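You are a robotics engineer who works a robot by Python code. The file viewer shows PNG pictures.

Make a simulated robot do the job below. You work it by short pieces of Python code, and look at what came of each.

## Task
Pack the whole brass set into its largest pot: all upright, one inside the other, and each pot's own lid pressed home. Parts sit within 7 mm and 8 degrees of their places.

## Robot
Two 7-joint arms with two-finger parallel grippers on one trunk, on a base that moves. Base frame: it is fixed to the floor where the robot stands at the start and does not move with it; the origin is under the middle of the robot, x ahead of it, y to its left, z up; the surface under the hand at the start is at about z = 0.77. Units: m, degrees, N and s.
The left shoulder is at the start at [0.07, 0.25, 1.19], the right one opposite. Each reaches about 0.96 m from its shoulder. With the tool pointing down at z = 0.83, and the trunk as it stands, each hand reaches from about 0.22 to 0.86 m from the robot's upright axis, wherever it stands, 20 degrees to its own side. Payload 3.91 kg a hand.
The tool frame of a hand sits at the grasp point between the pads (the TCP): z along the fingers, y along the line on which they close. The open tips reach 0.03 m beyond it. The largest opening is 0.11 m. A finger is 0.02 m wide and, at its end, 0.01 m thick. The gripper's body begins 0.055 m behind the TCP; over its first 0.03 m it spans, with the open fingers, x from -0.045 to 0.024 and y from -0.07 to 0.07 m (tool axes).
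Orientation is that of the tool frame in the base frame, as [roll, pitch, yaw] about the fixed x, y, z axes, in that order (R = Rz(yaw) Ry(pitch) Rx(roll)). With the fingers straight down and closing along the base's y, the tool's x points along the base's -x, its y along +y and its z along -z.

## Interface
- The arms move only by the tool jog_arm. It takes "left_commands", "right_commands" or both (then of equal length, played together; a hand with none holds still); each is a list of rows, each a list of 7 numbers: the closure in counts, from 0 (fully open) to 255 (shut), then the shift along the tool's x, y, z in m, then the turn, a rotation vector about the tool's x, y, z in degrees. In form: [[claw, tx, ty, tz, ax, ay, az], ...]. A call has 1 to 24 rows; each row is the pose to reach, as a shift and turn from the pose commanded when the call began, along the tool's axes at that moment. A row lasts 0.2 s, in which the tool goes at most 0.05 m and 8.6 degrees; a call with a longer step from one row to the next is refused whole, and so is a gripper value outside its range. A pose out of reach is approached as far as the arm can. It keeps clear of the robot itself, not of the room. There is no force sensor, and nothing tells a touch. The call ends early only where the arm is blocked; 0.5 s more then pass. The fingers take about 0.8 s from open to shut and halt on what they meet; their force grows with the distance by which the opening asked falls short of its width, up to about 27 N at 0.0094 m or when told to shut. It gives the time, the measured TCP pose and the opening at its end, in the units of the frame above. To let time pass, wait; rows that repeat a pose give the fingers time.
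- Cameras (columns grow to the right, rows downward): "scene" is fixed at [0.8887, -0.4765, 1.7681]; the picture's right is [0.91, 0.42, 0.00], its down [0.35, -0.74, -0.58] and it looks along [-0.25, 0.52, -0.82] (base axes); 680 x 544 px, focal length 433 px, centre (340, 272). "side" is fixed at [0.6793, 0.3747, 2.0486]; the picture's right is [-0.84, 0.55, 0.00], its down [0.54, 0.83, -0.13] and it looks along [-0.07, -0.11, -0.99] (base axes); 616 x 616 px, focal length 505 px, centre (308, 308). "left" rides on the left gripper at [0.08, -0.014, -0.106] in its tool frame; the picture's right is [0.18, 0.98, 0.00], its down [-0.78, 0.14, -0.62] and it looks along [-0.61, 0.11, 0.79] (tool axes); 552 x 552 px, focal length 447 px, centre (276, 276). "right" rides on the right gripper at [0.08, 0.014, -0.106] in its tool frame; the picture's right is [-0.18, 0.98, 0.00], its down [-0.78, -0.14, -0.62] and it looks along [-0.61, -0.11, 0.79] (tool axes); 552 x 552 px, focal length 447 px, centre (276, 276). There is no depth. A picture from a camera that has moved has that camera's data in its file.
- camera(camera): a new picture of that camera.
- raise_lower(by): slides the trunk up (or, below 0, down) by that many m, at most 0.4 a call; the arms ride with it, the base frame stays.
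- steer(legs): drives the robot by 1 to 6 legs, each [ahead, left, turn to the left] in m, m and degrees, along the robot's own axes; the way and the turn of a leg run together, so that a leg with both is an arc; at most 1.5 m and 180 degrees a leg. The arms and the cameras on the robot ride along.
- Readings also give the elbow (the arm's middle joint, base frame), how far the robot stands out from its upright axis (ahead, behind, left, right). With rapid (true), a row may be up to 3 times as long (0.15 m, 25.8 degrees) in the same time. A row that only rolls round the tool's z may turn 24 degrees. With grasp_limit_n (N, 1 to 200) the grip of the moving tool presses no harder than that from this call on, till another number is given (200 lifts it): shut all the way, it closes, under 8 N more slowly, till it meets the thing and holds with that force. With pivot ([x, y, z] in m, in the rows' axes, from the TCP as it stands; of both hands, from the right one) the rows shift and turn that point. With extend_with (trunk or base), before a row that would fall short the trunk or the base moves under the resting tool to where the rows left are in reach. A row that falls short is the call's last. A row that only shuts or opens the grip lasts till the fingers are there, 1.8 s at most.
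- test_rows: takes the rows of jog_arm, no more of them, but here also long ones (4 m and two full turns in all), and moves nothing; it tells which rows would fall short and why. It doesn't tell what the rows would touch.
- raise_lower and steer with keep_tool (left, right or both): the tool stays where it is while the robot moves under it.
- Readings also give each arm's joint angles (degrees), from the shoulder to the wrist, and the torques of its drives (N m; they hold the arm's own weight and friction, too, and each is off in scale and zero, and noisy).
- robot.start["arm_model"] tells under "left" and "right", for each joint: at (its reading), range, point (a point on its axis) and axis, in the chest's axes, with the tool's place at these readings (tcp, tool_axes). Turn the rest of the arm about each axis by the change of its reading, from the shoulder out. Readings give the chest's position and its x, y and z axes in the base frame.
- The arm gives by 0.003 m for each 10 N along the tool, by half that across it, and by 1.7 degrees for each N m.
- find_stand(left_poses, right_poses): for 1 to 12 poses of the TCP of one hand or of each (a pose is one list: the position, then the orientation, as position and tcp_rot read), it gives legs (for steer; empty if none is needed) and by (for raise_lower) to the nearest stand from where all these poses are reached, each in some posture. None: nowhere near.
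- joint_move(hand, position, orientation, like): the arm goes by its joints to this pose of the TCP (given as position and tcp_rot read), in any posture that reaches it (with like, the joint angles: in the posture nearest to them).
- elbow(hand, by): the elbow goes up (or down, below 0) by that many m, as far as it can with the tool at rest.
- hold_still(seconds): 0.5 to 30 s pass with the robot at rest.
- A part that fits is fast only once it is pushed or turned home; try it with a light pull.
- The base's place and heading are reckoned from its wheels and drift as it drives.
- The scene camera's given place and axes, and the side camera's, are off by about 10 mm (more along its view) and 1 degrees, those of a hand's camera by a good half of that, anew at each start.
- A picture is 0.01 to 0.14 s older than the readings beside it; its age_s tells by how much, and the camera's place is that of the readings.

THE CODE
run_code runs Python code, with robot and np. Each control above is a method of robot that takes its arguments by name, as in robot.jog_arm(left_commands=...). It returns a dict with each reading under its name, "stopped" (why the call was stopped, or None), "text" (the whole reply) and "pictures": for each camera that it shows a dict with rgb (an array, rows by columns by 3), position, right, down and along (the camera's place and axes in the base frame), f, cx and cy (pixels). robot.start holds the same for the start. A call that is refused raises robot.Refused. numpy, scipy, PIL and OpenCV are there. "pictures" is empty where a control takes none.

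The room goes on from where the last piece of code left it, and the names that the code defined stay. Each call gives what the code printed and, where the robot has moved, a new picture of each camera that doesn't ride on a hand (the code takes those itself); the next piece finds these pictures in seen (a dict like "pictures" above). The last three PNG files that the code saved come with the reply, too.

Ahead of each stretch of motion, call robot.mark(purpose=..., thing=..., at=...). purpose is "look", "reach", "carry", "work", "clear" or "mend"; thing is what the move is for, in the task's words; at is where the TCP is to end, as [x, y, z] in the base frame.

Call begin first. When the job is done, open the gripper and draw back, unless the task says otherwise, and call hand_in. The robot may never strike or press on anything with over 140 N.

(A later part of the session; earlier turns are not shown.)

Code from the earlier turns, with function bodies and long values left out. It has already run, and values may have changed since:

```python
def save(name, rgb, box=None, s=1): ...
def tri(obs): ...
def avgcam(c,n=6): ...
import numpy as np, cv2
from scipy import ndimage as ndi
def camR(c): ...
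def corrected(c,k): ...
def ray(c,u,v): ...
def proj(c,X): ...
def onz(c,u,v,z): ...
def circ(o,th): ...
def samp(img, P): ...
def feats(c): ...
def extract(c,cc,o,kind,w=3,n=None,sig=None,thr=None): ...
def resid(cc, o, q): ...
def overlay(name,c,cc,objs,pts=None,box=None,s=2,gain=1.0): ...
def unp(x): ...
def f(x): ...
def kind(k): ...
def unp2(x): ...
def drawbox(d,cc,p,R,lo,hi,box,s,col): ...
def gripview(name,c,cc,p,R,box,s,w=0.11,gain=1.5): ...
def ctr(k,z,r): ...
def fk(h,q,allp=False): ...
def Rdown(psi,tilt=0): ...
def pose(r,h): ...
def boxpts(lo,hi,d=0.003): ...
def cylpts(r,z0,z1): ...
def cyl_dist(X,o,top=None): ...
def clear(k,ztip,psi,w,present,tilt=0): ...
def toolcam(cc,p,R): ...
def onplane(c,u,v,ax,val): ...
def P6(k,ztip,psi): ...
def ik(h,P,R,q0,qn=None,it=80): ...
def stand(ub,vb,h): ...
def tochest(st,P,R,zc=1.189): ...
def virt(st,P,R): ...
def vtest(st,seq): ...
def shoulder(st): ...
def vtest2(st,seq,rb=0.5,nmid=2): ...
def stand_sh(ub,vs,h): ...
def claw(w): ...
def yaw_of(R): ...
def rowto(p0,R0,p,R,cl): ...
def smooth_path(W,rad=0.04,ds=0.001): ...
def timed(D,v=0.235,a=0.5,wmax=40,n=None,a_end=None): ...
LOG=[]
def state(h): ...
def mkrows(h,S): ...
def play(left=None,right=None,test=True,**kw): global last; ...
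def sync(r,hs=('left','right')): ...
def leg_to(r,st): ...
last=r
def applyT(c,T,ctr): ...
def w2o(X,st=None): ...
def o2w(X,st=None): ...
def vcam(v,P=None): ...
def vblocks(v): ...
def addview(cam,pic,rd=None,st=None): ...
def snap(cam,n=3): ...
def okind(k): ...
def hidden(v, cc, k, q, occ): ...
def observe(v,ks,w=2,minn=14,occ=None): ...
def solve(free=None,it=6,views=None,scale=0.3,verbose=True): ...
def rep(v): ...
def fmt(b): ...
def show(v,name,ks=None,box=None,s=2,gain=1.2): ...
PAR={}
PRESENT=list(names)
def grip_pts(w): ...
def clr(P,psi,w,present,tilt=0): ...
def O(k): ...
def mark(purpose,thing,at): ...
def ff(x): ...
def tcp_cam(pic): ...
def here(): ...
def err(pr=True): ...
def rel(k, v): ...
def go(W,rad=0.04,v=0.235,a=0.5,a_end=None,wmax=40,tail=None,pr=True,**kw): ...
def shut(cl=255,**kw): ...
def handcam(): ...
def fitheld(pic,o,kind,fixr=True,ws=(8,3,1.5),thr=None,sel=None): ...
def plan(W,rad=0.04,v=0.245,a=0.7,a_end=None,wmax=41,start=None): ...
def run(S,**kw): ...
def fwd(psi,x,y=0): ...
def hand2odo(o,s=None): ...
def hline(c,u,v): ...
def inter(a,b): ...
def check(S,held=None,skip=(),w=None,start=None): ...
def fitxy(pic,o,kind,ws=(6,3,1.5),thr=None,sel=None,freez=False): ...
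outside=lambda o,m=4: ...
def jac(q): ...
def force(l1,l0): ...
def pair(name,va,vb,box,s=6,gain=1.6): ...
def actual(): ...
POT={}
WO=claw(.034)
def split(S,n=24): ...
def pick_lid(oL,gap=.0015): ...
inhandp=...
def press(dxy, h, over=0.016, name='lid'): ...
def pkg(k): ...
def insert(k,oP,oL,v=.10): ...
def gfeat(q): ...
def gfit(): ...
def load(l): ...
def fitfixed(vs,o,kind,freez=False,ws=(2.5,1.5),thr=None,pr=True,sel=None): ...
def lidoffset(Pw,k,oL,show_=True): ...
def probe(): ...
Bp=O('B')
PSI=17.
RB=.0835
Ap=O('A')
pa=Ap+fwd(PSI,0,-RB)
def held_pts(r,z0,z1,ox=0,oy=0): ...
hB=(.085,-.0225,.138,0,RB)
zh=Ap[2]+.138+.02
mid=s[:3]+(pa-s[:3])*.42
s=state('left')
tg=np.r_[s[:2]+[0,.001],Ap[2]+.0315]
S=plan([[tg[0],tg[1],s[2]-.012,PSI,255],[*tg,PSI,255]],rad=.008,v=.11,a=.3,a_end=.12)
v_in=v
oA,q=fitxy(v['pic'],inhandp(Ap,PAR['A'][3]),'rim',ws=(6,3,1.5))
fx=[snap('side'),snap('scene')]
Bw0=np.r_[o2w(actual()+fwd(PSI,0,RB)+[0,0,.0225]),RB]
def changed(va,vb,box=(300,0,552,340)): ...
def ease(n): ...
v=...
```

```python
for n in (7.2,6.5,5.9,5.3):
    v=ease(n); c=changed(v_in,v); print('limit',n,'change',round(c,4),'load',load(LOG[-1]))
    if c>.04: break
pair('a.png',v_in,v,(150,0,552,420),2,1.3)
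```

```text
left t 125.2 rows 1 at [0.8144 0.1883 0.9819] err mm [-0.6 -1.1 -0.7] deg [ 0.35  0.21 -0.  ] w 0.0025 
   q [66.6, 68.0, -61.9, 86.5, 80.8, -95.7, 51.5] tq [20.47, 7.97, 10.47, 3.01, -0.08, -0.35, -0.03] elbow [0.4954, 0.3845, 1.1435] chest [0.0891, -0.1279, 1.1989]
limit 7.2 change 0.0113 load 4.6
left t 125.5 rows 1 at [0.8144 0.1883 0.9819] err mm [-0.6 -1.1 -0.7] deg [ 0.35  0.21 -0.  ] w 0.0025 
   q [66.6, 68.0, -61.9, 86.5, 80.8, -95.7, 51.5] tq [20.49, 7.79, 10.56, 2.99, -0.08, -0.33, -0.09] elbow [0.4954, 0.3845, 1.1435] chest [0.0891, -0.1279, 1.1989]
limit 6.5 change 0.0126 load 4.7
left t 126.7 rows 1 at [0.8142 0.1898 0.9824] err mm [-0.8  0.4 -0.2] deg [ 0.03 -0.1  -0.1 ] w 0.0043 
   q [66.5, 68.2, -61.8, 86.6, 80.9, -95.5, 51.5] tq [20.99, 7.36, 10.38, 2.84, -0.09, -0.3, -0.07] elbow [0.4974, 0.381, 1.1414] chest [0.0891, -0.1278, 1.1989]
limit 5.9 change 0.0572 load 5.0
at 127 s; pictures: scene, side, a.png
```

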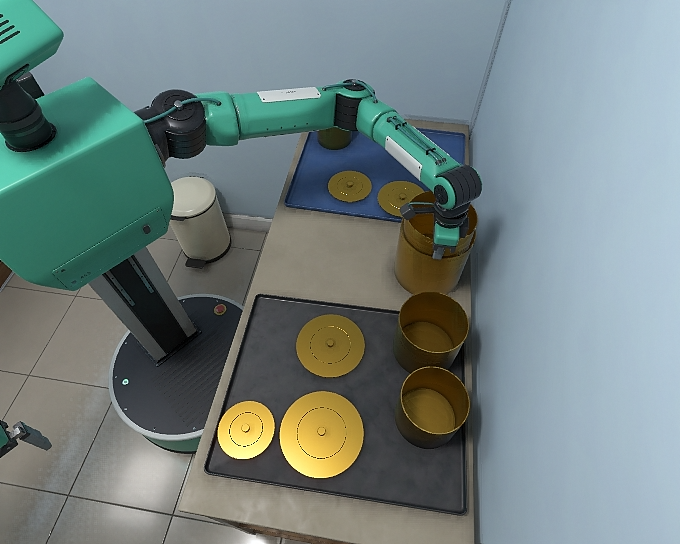

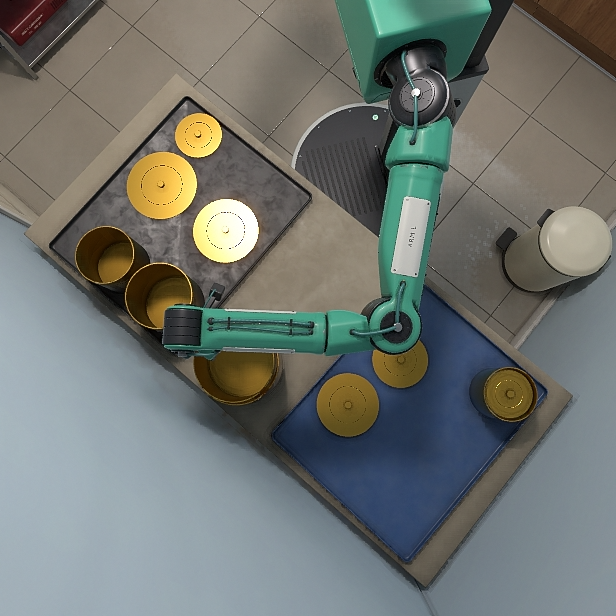

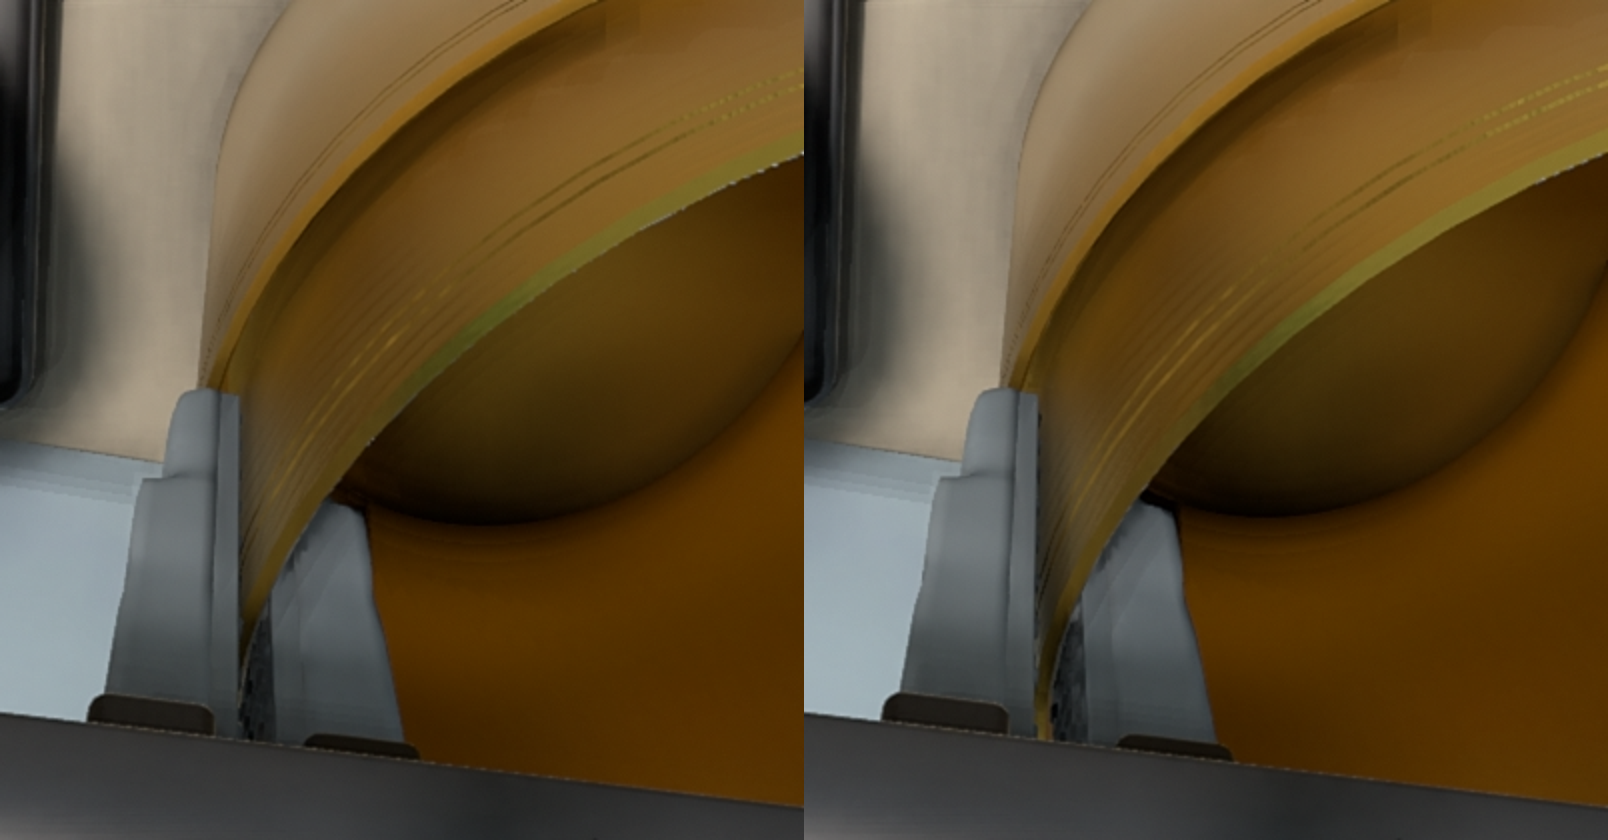

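```python
v_t=v
for n in (5.3,4.8,4.3,3.9):
    v=ease(n); c=changed(v_t,v); print('limit',n,'change',round(c,4),'load',load(LOG[-1]))
    if c>.04: break
pair('a.png',v_t,v,(150,0,552,420),2,1.3)
```

```text
left t 127.0 rows 1 at [0.8142 0.1898 0.9824] err mm [-0.8  0.4 -0.2] deg [ 0.03 -0.1  -0.1 ] w 0.0043 
   q [66.5, 68.2, -61.8, 86.7, 80.8, -95.4, 51.5] tq [20.67, 8.13, 10.51, 3.29, 0.03, -0.16, -0.05] elbow [0.4974, 0.381, 1.1414] chest [0.0891, -0.1278, 1.1989]
limit 5.3 change 0.0044 load 5.0
left t 127.3 rows 1 at [0.8142 0.1898 0.9824] err mm [-0.8  0.4 -0.2] deg [ 0.03 -0.1  -0.1 ] w 0.0043 
   q [66.5, 68.2, -61.8, 86.7, 80.8, -95.4, 51.5] tq [20.46, 8.07, 10.71, 2.98, 0.06, -0.23, -0.09] elbow [0.4974, 0.381, 1.1414] chest [0.0891, -0.1278, 1.1989]
limit 4.8 change 0.0043 load 4.9
left t 128.1 rows 1 at [0.8136 0.1884 0.9831] err mm [-1.4 -1.   0.5] deg [ 0.26  0.18 -0.  ] w 0.0037 
   q [66.6, 68.0, -61.9, 86.6, 80.8, -95.8, 51.5] tq [20.19, 7.28, 10.59, 3.17, 0.23, 0.0, -0.1] elbow [0.4945, 0.3824, 1.1428] chest [0.089, -0.1277, 1.1989]
limit 4.3 change 0.1133 load 4.2
at 128 s; pictures: scene, side, a.png
```

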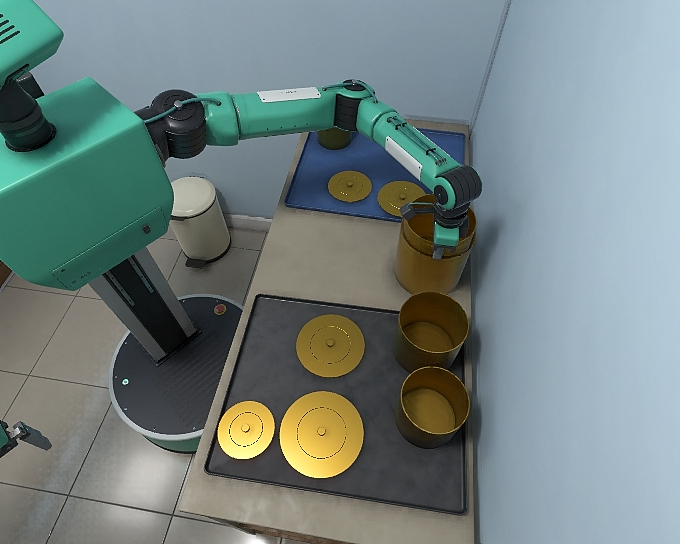

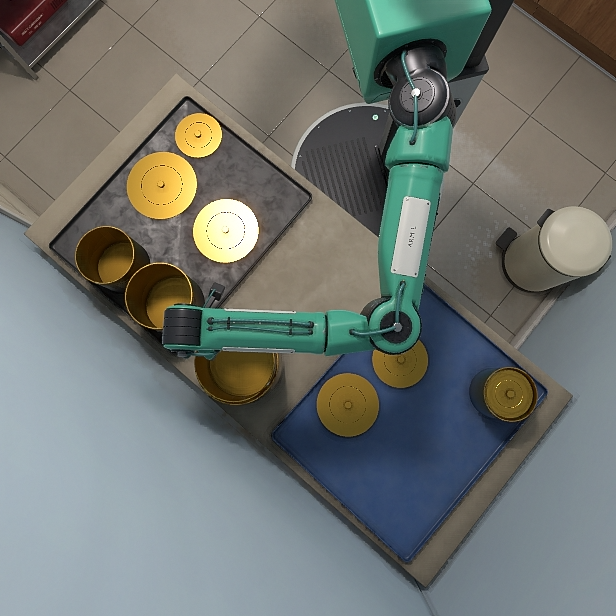

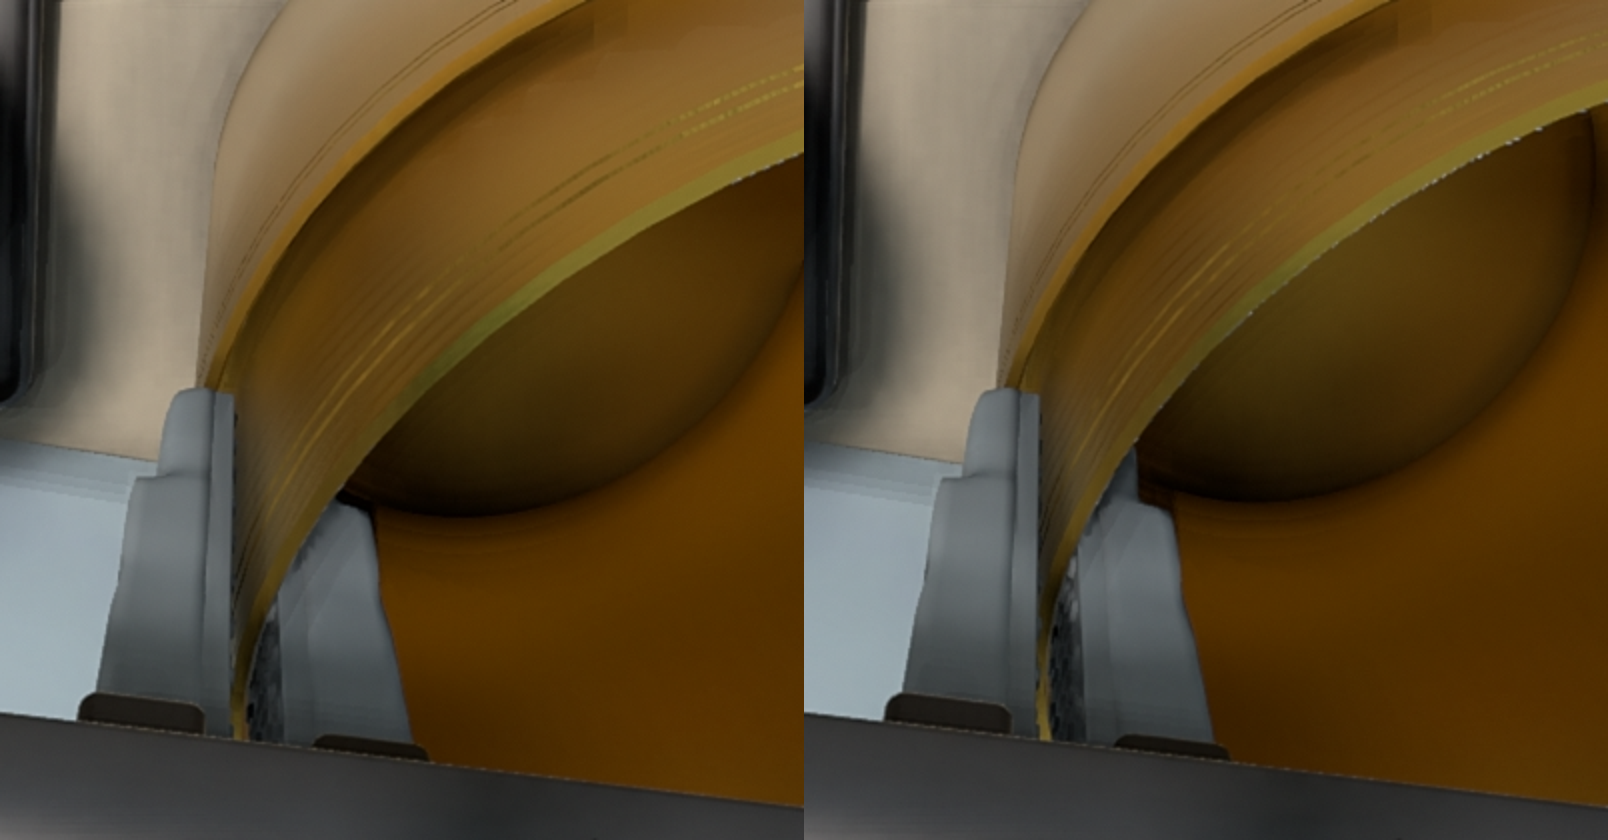

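```python
def rimz(v,R,side=1):
    # height of the held rim in the hand frame, by the best match of its inner edge
    hc=handcam(); F=feats(v['pic']); best=None
    th=np.radians(np.linspace(-150,-105,40)) if side>0 else np.radians(np.linspace(105,150,40))
    for z in np.arange(-.06,.026,.001):
      for dy in (-.002,-.001,0,.001,.002):
        P=[proj(hc,circ([0,side*R+dy,z,R+k],th)) for k in (-.003,0,.003)]
        ok=np.all([(p[:,0]>2)&(p[:,0]<550)&(p[:,1]>2) for p in P],0)
        if ok.sum()<15: continue
        a=[samp(F['lum'],p[ok]) for p in P]; sc=np.mean(a[1]-np.maximum(a[0],a[2]))
        if best is None or sc>best[0]: best=(round(sc,1),round(z*1000),dy)
    return best
print(rimz(v_in,RB),rimz(v,RB))
for n in (3.9,3.5):
    vp=v; v=ease(n); print('limit',n,'rim',rimz(v,RB),'load',load(LOG[-1]))
    if last['left_width']<.001: break
pair('a.png',vp,v,(150,0,552,420),2,1.3)
```

```text
(np.float64(5.7), -58, -0.002) (np.float64(4.4), 7, 0.002)
left t 129.0 rows 1 at [0.8134 0.1902 0.9813] err mm [-1.6  0.8 -1.3] deg [-0.12  0.07 -0.1 ] w 0.0033 
   q [66.3, 68.2, -61.7, 86.5, 81.1, -95.4, 51.3] tq [20.41, 6.75, 10.5, 3.4, 0.23, 0.16, -0.09] elbow [0.4958, 0.3827, 1.1412] chest [0.089, -0.1276, 1.1989]
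limit 3.9 rim (np.float64(9.1), -37, 0.001) load 4.3
left t 129.7 rows 1 at [0.8138 0.1888 0.9826] err mm [-1.2 -0.6  0. ] deg [ 0.13  0.25 -0.1 ] w 0.0003 
   q [66.4, 68.0, -61.7, 86.4, 80.9, -95.8, 51.3] tq [18.23, 7.45, 8.98, 2.53, 0.14, -0.07, -0.03] elbow [0.4961, 0.3802, 1.1413] chest [0.0886, -0.1282, 1.199]
limit 3.5 rim (np.float64(0.1), -50, 0) load 0.4
at 130 s; pictures: scene, side, a.png
```

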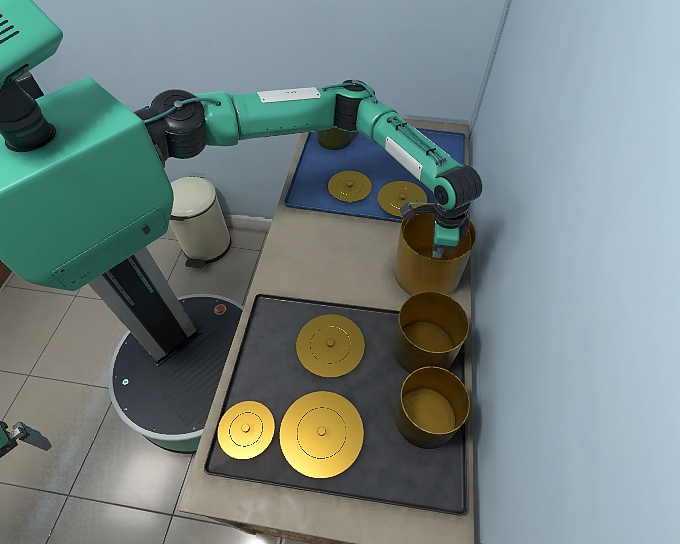

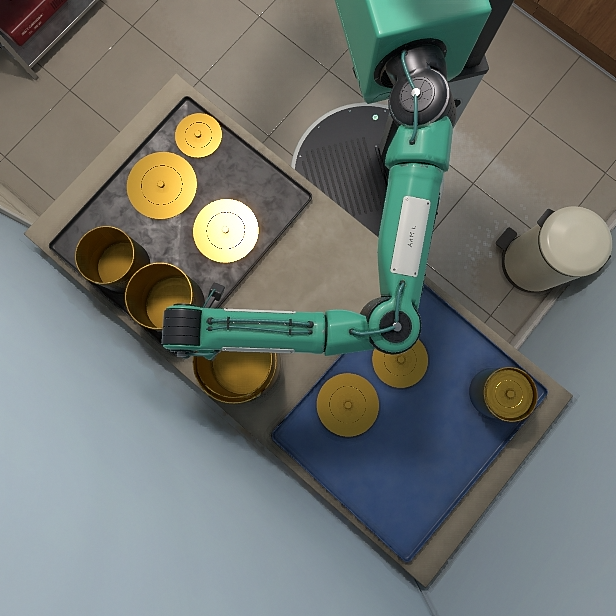

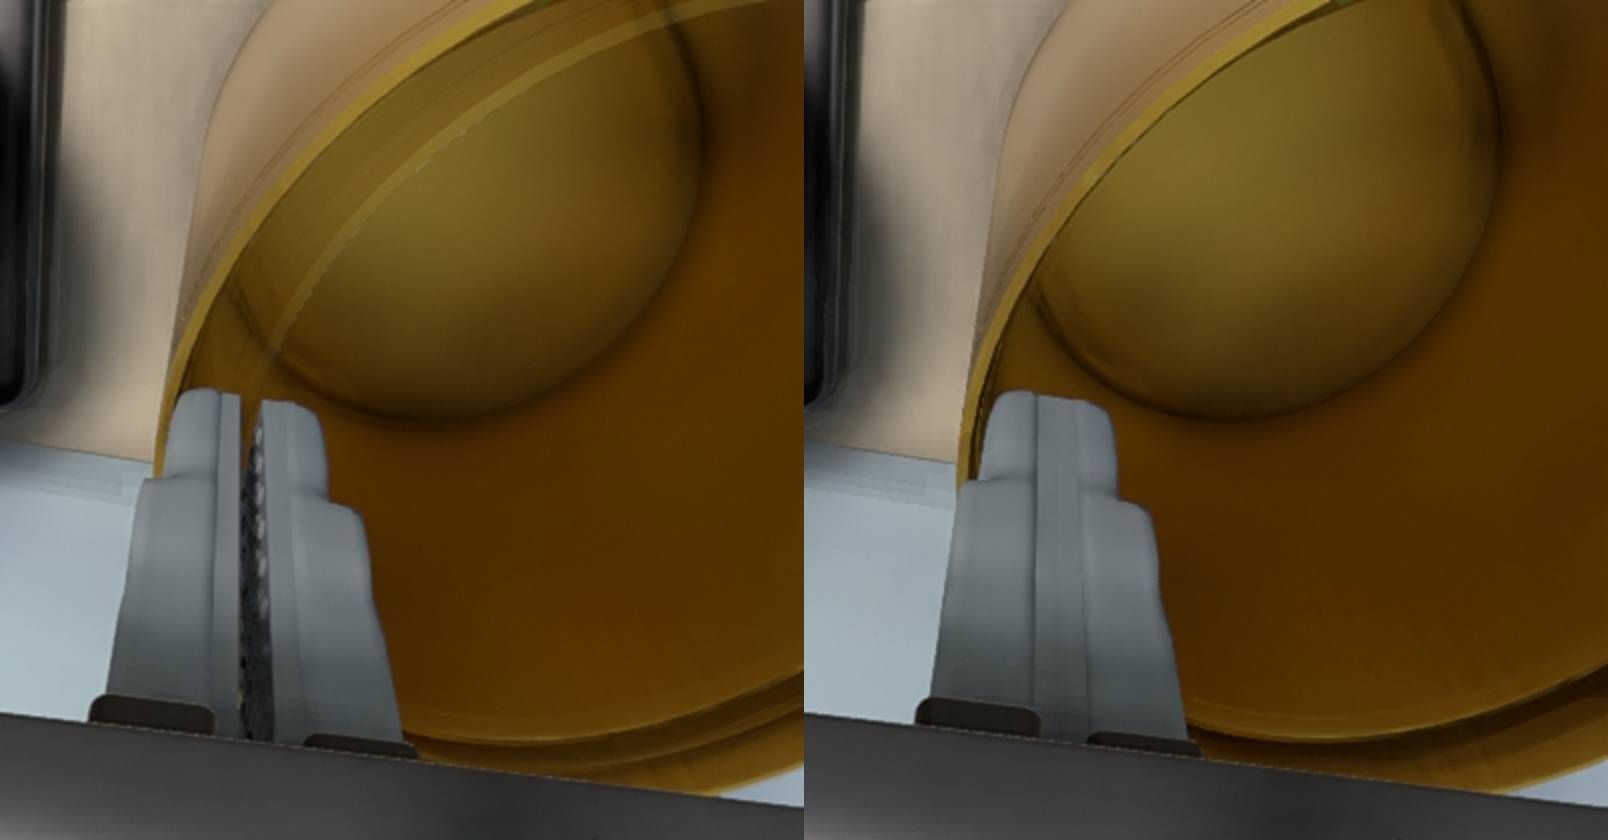

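```python
Cp=O('C'); RC=.0760; pin=Cp+fwd(PSI,0,RC); s=state('left')
S=plan([[s[0],s[1],1.002,PSI,WO],[pin[0],pin[1],.995,PSI,WO],[pin[0],pin[1],.968,PSI,WO]],rad=[0,.012,.02,0],v=.16,a=.5,a_end=.3); S[:,4]=WO; S[0,4]=255
print(S.round(3))
mark('reach','third largest pot',[pin[0],pin[1],Cp[2]])
run(S,grasp_limit_n=200)
v=snap('left'); o0=inhandp(Cp,RC); print(o0)
overlay('a.png',v['pic'],handcam(),{'':o0+[0,0,0,.0015],' ':o0-[0,0,0,.0015]},s=2,gain=1.3)
fx=[snap('side'),snap('scene')]
save('b.png',np.clip(fx[1]['pic']['rgb']*1.4,0,255),(385,180,500,300),8)
save('c.png',np.clip(fx[0]['pic']['rgb']*1.4,0,255),(180,305,300,420),8)
```

```text
[[8.15000e-01 1.89000e-01 9.93000e-01 1.70000e+01 2.55000e+02]
 [8.22000e-01 1.68000e-01 1.00000e+00 1.70000e+01 1.76182e+02]
 [8.32000e-01 1.39000e-01 9.98000e-01 1.70000e+01 1.76182e+02]
 [8.40000e-01 1.15000e-01 9.91000e-01 1.70000e+01 1.76182e+02]
 [8.41000e-01 1.10000e-01 9.75000e-01 1.70000e+01 1.76182e+02]
 [8.41000e-01 1.10000e-01 9.68000e-01 1.70000e+01 1.76182e+02]]
left t 131.4 rows 6 at [0.842  0.1107 0.9671] err mm [ 0.7  0.7 -0.9] deg [ 0.2   0.37 -0.1 ] w 0.0339 
   q [69.7, 58.2, -65.5, 81.9, 78.5, -95.7, 56.4] tq [21.47, 5.39, 9.08, 3.47, 0.18, 0.05, -0.07] elbow [0.5371, 0.3301, 1.128] chest [0.0888, -0.1305, 1.198]
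tcp by camera [0.8416 0.1097 0.9669] err [ 0.3 -0.2 -1.1] [ 0.14  0.36 -0.08]
[-0.00052657 -0.07608551 -0.04798278  0.076     ]
at 131 s; pictures: scene, side, a.png, b.png, c.png
```

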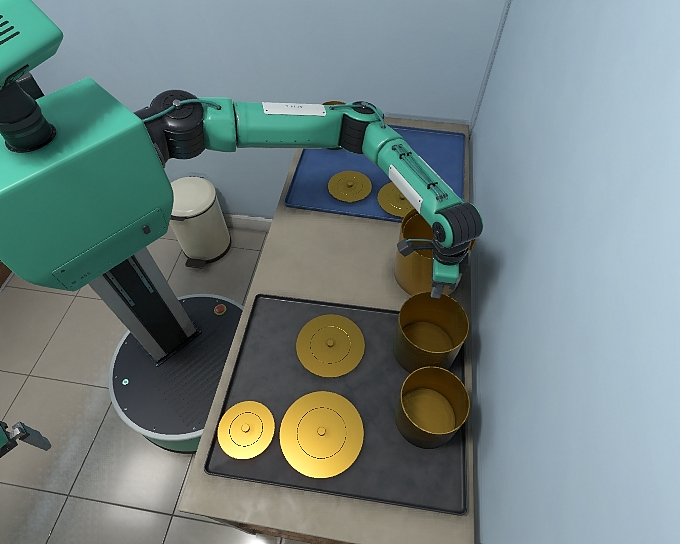

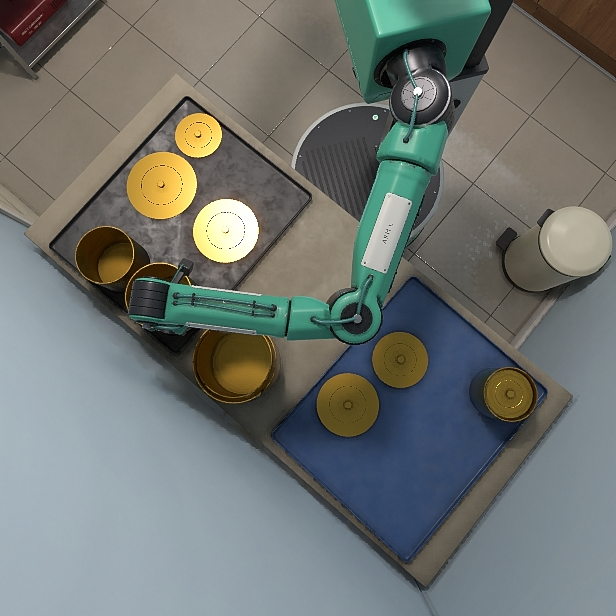

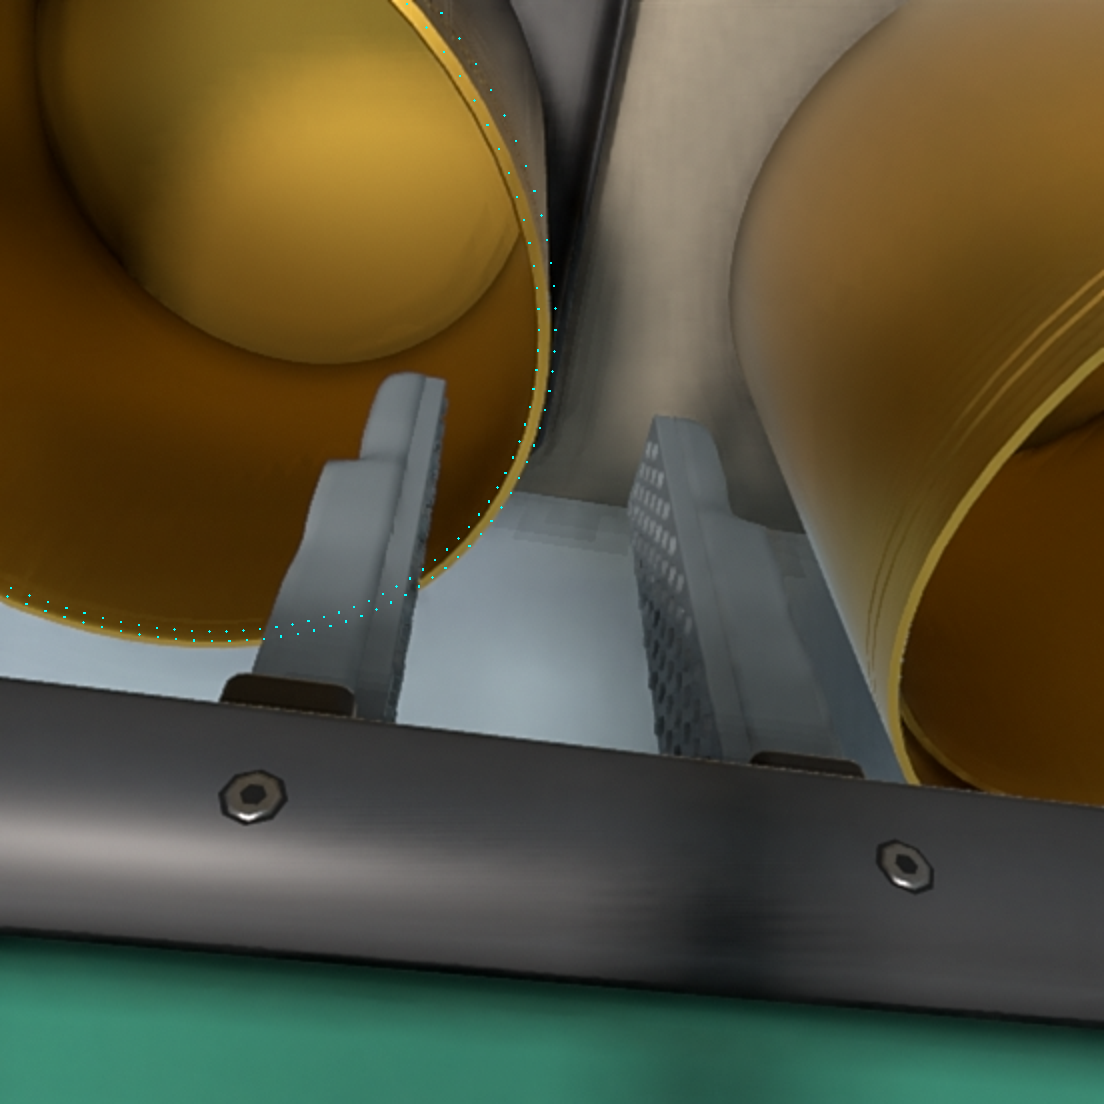

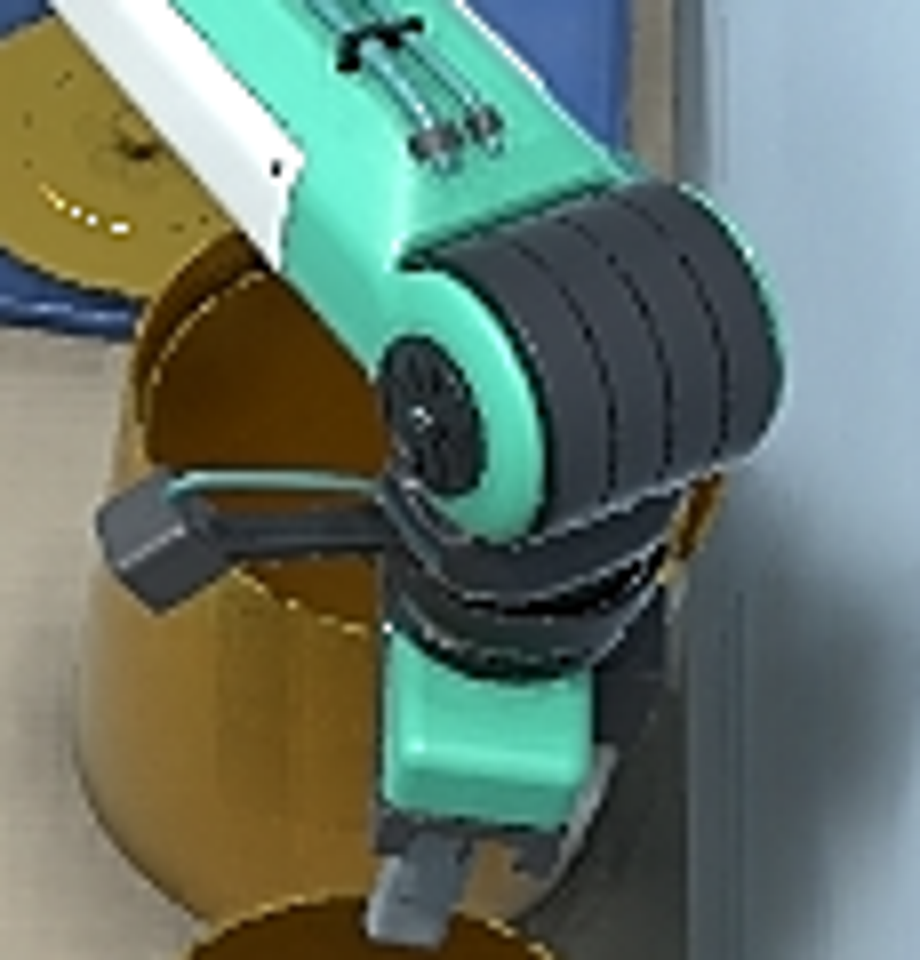

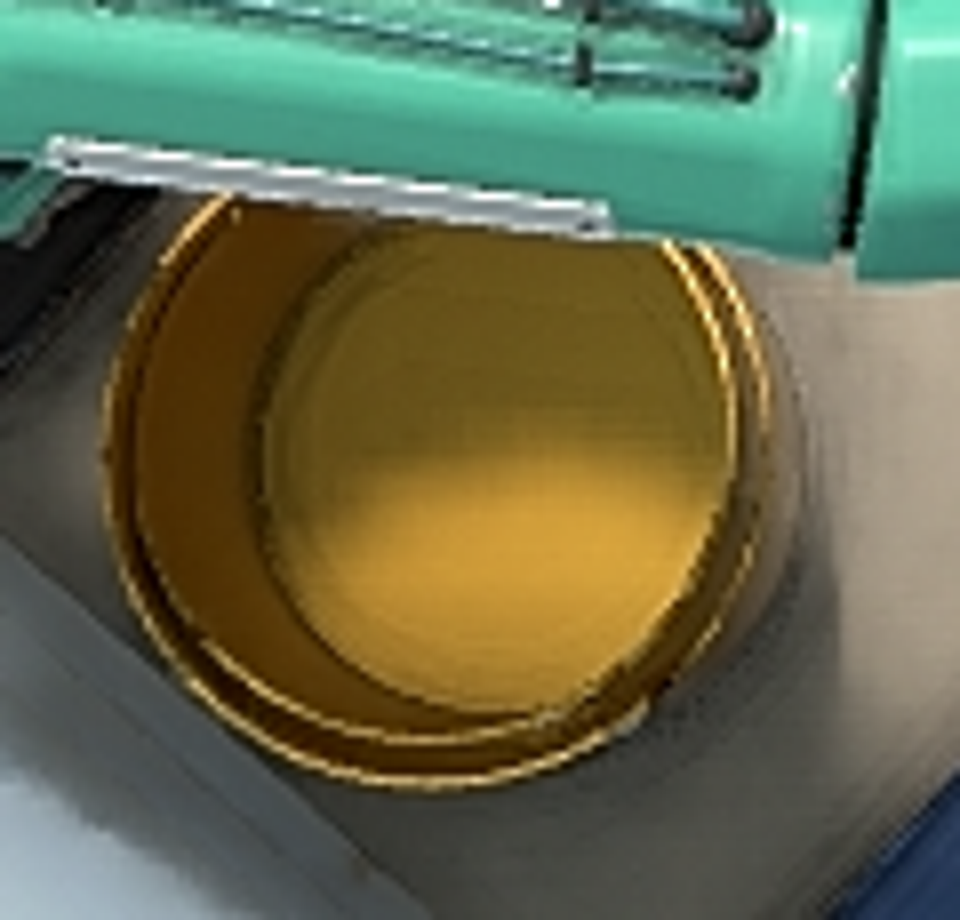

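```python
import inspect
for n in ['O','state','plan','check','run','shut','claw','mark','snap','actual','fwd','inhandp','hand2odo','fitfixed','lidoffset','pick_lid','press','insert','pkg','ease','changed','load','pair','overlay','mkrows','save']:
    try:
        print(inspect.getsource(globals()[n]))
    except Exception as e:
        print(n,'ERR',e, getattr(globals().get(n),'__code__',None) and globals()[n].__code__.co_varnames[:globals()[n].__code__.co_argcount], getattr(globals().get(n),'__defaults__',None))
print(state('left'), pin, Cp, RC, Ap, Bp, RB, POT, PRESENT)
print({k:np.round(v,4) for k,v in PAR.items()})
```

```text
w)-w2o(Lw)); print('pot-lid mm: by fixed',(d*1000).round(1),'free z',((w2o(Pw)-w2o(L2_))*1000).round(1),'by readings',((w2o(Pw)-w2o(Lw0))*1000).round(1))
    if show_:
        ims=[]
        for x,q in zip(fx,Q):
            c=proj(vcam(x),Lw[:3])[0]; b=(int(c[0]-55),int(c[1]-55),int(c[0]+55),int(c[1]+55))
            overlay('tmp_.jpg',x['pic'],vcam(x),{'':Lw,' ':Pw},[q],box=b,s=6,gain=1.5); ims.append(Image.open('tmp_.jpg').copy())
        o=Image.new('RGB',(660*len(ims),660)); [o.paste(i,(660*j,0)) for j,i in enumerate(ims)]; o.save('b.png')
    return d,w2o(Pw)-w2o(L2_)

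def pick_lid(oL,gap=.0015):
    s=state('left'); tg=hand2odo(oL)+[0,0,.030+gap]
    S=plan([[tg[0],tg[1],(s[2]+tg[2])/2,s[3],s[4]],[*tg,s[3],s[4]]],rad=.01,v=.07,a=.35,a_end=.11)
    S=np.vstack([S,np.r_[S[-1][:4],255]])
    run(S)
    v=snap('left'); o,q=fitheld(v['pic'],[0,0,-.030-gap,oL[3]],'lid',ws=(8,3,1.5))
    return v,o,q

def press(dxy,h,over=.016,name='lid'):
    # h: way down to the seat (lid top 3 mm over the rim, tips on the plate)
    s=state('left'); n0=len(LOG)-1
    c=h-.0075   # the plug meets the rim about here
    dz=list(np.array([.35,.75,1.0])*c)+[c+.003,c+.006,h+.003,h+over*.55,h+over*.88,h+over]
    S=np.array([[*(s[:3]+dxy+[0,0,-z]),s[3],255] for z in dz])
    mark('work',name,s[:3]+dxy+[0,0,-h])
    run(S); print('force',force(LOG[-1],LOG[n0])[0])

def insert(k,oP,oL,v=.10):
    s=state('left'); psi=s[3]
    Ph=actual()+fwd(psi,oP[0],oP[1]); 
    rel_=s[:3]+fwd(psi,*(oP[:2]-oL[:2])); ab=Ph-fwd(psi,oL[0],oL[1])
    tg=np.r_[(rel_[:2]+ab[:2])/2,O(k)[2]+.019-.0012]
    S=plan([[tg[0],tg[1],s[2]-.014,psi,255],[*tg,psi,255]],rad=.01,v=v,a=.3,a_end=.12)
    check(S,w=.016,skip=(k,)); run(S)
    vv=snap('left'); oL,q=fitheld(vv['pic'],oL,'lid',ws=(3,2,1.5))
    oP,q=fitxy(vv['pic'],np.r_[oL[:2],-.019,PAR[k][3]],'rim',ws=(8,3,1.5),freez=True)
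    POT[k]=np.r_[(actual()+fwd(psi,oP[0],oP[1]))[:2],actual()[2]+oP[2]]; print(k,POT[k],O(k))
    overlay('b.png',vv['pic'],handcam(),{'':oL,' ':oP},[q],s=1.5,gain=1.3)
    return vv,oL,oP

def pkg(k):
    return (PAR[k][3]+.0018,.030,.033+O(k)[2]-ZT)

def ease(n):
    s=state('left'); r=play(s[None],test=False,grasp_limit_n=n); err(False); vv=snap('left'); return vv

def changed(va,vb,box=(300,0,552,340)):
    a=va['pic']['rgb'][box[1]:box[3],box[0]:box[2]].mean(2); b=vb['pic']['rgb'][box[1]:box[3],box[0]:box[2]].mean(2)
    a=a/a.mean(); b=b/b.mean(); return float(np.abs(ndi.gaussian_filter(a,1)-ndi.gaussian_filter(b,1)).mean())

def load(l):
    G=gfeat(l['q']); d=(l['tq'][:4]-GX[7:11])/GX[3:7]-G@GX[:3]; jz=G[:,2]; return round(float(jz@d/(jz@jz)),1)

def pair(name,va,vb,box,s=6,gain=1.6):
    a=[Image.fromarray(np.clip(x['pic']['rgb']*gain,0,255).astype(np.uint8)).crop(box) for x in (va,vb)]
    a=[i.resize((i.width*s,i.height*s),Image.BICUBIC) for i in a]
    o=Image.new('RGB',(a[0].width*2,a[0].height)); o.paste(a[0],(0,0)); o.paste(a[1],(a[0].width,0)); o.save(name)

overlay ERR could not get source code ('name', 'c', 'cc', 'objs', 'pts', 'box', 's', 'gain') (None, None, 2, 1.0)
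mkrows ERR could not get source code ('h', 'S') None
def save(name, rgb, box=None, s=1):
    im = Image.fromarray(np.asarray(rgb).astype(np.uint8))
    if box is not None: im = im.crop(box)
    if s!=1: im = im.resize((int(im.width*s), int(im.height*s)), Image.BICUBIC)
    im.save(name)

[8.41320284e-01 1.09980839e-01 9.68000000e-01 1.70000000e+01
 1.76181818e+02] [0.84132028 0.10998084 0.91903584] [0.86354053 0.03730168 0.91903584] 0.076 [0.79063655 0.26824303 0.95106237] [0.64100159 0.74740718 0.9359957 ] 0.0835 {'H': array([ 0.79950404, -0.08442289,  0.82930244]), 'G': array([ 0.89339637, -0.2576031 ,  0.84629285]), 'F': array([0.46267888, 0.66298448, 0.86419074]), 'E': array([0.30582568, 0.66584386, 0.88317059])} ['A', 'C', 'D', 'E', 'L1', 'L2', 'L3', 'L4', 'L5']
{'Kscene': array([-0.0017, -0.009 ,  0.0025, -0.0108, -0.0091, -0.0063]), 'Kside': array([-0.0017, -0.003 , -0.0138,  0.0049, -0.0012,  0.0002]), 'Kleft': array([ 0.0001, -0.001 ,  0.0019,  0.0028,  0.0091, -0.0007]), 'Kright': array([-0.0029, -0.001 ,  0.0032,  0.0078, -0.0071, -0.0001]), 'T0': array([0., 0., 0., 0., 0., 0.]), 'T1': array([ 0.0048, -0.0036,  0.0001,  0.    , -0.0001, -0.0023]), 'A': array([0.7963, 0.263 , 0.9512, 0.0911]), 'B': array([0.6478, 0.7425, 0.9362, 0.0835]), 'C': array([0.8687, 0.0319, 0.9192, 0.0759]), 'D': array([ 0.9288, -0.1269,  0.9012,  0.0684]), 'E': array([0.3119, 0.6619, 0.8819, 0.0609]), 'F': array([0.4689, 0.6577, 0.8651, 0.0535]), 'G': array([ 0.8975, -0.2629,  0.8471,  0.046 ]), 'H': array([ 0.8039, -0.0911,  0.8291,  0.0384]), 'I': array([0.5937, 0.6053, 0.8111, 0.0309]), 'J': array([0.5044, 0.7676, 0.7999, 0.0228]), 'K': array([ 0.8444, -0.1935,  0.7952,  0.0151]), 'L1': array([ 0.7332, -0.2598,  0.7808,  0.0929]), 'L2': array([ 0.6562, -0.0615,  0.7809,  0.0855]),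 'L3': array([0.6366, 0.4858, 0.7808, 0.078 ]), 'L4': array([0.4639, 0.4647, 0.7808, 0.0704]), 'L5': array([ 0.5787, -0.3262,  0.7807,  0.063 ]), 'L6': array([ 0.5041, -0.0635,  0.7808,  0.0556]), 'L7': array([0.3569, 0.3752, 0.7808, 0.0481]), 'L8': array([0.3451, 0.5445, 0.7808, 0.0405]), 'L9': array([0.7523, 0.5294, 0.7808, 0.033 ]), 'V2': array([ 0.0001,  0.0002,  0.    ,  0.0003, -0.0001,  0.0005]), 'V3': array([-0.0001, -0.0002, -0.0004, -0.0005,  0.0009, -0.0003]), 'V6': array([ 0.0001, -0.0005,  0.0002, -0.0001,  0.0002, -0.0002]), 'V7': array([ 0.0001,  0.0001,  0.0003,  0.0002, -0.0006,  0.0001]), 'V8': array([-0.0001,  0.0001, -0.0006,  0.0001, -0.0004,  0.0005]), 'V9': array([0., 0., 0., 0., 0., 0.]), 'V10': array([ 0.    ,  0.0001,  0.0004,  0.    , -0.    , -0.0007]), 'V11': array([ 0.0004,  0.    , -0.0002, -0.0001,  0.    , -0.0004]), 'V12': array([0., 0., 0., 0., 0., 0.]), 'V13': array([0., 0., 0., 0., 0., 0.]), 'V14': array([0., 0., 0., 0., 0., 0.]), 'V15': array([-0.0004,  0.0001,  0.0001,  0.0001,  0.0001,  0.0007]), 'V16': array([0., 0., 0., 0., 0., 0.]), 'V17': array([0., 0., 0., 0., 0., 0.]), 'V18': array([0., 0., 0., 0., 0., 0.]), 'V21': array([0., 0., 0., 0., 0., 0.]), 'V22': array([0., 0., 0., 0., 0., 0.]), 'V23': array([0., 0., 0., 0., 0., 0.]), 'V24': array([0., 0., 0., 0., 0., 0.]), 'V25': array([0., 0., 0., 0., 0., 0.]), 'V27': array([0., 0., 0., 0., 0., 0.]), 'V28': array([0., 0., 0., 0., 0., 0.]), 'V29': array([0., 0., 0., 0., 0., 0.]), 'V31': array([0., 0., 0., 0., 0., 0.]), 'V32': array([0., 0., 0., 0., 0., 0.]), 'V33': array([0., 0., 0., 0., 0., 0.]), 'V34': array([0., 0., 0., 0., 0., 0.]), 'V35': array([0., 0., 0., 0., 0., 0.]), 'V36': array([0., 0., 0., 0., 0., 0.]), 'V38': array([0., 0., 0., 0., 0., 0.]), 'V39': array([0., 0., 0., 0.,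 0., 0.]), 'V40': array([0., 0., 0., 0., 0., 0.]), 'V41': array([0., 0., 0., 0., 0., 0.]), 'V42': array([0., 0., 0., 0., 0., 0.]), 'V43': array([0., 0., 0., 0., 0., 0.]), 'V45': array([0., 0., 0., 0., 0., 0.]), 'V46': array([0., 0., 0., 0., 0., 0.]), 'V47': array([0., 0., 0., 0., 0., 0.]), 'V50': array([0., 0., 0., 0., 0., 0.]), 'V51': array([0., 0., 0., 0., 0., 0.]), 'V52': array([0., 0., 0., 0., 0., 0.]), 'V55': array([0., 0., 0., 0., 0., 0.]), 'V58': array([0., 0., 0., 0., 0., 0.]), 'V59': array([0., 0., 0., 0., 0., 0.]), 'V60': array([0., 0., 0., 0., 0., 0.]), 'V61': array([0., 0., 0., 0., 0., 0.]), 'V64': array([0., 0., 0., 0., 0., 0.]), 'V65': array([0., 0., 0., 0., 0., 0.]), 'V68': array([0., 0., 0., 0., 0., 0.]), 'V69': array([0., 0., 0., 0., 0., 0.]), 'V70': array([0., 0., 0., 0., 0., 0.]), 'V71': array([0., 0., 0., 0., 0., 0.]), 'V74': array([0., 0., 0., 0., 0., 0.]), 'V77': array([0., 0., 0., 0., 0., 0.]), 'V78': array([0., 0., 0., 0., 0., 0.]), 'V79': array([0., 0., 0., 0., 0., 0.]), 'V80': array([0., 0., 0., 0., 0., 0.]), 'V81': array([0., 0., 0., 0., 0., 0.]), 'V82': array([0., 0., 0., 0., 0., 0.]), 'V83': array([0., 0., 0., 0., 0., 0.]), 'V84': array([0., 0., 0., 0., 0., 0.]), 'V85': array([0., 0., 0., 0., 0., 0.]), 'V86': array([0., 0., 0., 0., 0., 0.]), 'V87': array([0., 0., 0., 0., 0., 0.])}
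at 131 s; pictures: none, as the robot has not moved
```

```python
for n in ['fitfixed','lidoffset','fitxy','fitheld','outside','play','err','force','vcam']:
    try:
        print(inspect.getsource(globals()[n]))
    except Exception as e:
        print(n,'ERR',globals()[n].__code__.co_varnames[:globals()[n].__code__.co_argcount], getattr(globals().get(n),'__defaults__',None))
fx=[snap('side'),snap('scene')]
save('a.png',fx[0]['pic']['rgb'],s=1.6); save('b.png',fx[1]['pic']['rgb'],s=1.5)
vh=snap('left'); save('c.png',vh['pic']['rgb'],s=1.5)
```

```text
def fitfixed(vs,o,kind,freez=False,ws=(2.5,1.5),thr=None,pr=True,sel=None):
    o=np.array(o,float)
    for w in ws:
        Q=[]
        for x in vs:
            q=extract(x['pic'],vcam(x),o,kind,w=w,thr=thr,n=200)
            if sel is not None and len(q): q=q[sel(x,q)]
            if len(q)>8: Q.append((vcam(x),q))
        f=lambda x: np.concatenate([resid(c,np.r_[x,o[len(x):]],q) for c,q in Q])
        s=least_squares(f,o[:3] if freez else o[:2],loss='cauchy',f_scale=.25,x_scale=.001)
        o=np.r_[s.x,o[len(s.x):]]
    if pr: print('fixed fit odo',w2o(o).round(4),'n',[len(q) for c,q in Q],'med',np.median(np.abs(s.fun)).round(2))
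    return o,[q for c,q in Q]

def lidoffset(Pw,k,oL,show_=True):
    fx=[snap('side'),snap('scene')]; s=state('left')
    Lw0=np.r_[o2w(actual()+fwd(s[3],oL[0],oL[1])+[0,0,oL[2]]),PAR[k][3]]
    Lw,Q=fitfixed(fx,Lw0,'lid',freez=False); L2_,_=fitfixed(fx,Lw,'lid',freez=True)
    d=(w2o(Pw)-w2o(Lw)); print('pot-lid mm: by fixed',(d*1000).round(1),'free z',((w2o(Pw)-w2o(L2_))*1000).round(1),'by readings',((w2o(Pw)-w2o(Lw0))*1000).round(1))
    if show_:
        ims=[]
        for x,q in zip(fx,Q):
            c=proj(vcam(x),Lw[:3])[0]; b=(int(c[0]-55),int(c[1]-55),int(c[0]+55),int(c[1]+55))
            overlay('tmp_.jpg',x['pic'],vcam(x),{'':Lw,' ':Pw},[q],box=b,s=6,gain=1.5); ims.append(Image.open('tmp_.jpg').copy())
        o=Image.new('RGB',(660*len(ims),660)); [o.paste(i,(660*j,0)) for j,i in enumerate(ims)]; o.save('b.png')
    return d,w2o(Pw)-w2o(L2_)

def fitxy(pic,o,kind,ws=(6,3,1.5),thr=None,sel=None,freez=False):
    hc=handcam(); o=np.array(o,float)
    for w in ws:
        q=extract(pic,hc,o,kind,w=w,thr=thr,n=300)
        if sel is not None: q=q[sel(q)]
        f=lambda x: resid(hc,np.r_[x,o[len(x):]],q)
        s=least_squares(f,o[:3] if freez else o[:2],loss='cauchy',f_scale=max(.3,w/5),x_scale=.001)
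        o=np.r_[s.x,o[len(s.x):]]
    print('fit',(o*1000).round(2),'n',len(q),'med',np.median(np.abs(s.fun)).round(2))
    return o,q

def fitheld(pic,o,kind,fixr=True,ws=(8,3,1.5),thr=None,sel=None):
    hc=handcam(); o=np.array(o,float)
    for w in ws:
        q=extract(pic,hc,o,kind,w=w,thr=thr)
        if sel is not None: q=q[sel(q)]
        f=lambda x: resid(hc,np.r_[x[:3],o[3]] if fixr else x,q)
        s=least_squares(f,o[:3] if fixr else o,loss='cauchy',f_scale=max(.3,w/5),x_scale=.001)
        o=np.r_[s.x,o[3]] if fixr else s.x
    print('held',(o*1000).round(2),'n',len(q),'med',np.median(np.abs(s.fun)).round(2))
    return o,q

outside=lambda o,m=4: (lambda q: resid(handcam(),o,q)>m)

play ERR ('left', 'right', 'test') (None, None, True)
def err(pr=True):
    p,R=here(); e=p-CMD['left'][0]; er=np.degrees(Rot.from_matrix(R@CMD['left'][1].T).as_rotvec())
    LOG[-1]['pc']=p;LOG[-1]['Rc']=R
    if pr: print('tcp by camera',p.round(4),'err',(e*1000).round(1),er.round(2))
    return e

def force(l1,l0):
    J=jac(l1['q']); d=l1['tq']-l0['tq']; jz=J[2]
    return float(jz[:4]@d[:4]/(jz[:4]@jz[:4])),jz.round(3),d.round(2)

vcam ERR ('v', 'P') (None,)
at 131 s; pictures: a.png, b.png, c.png
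```

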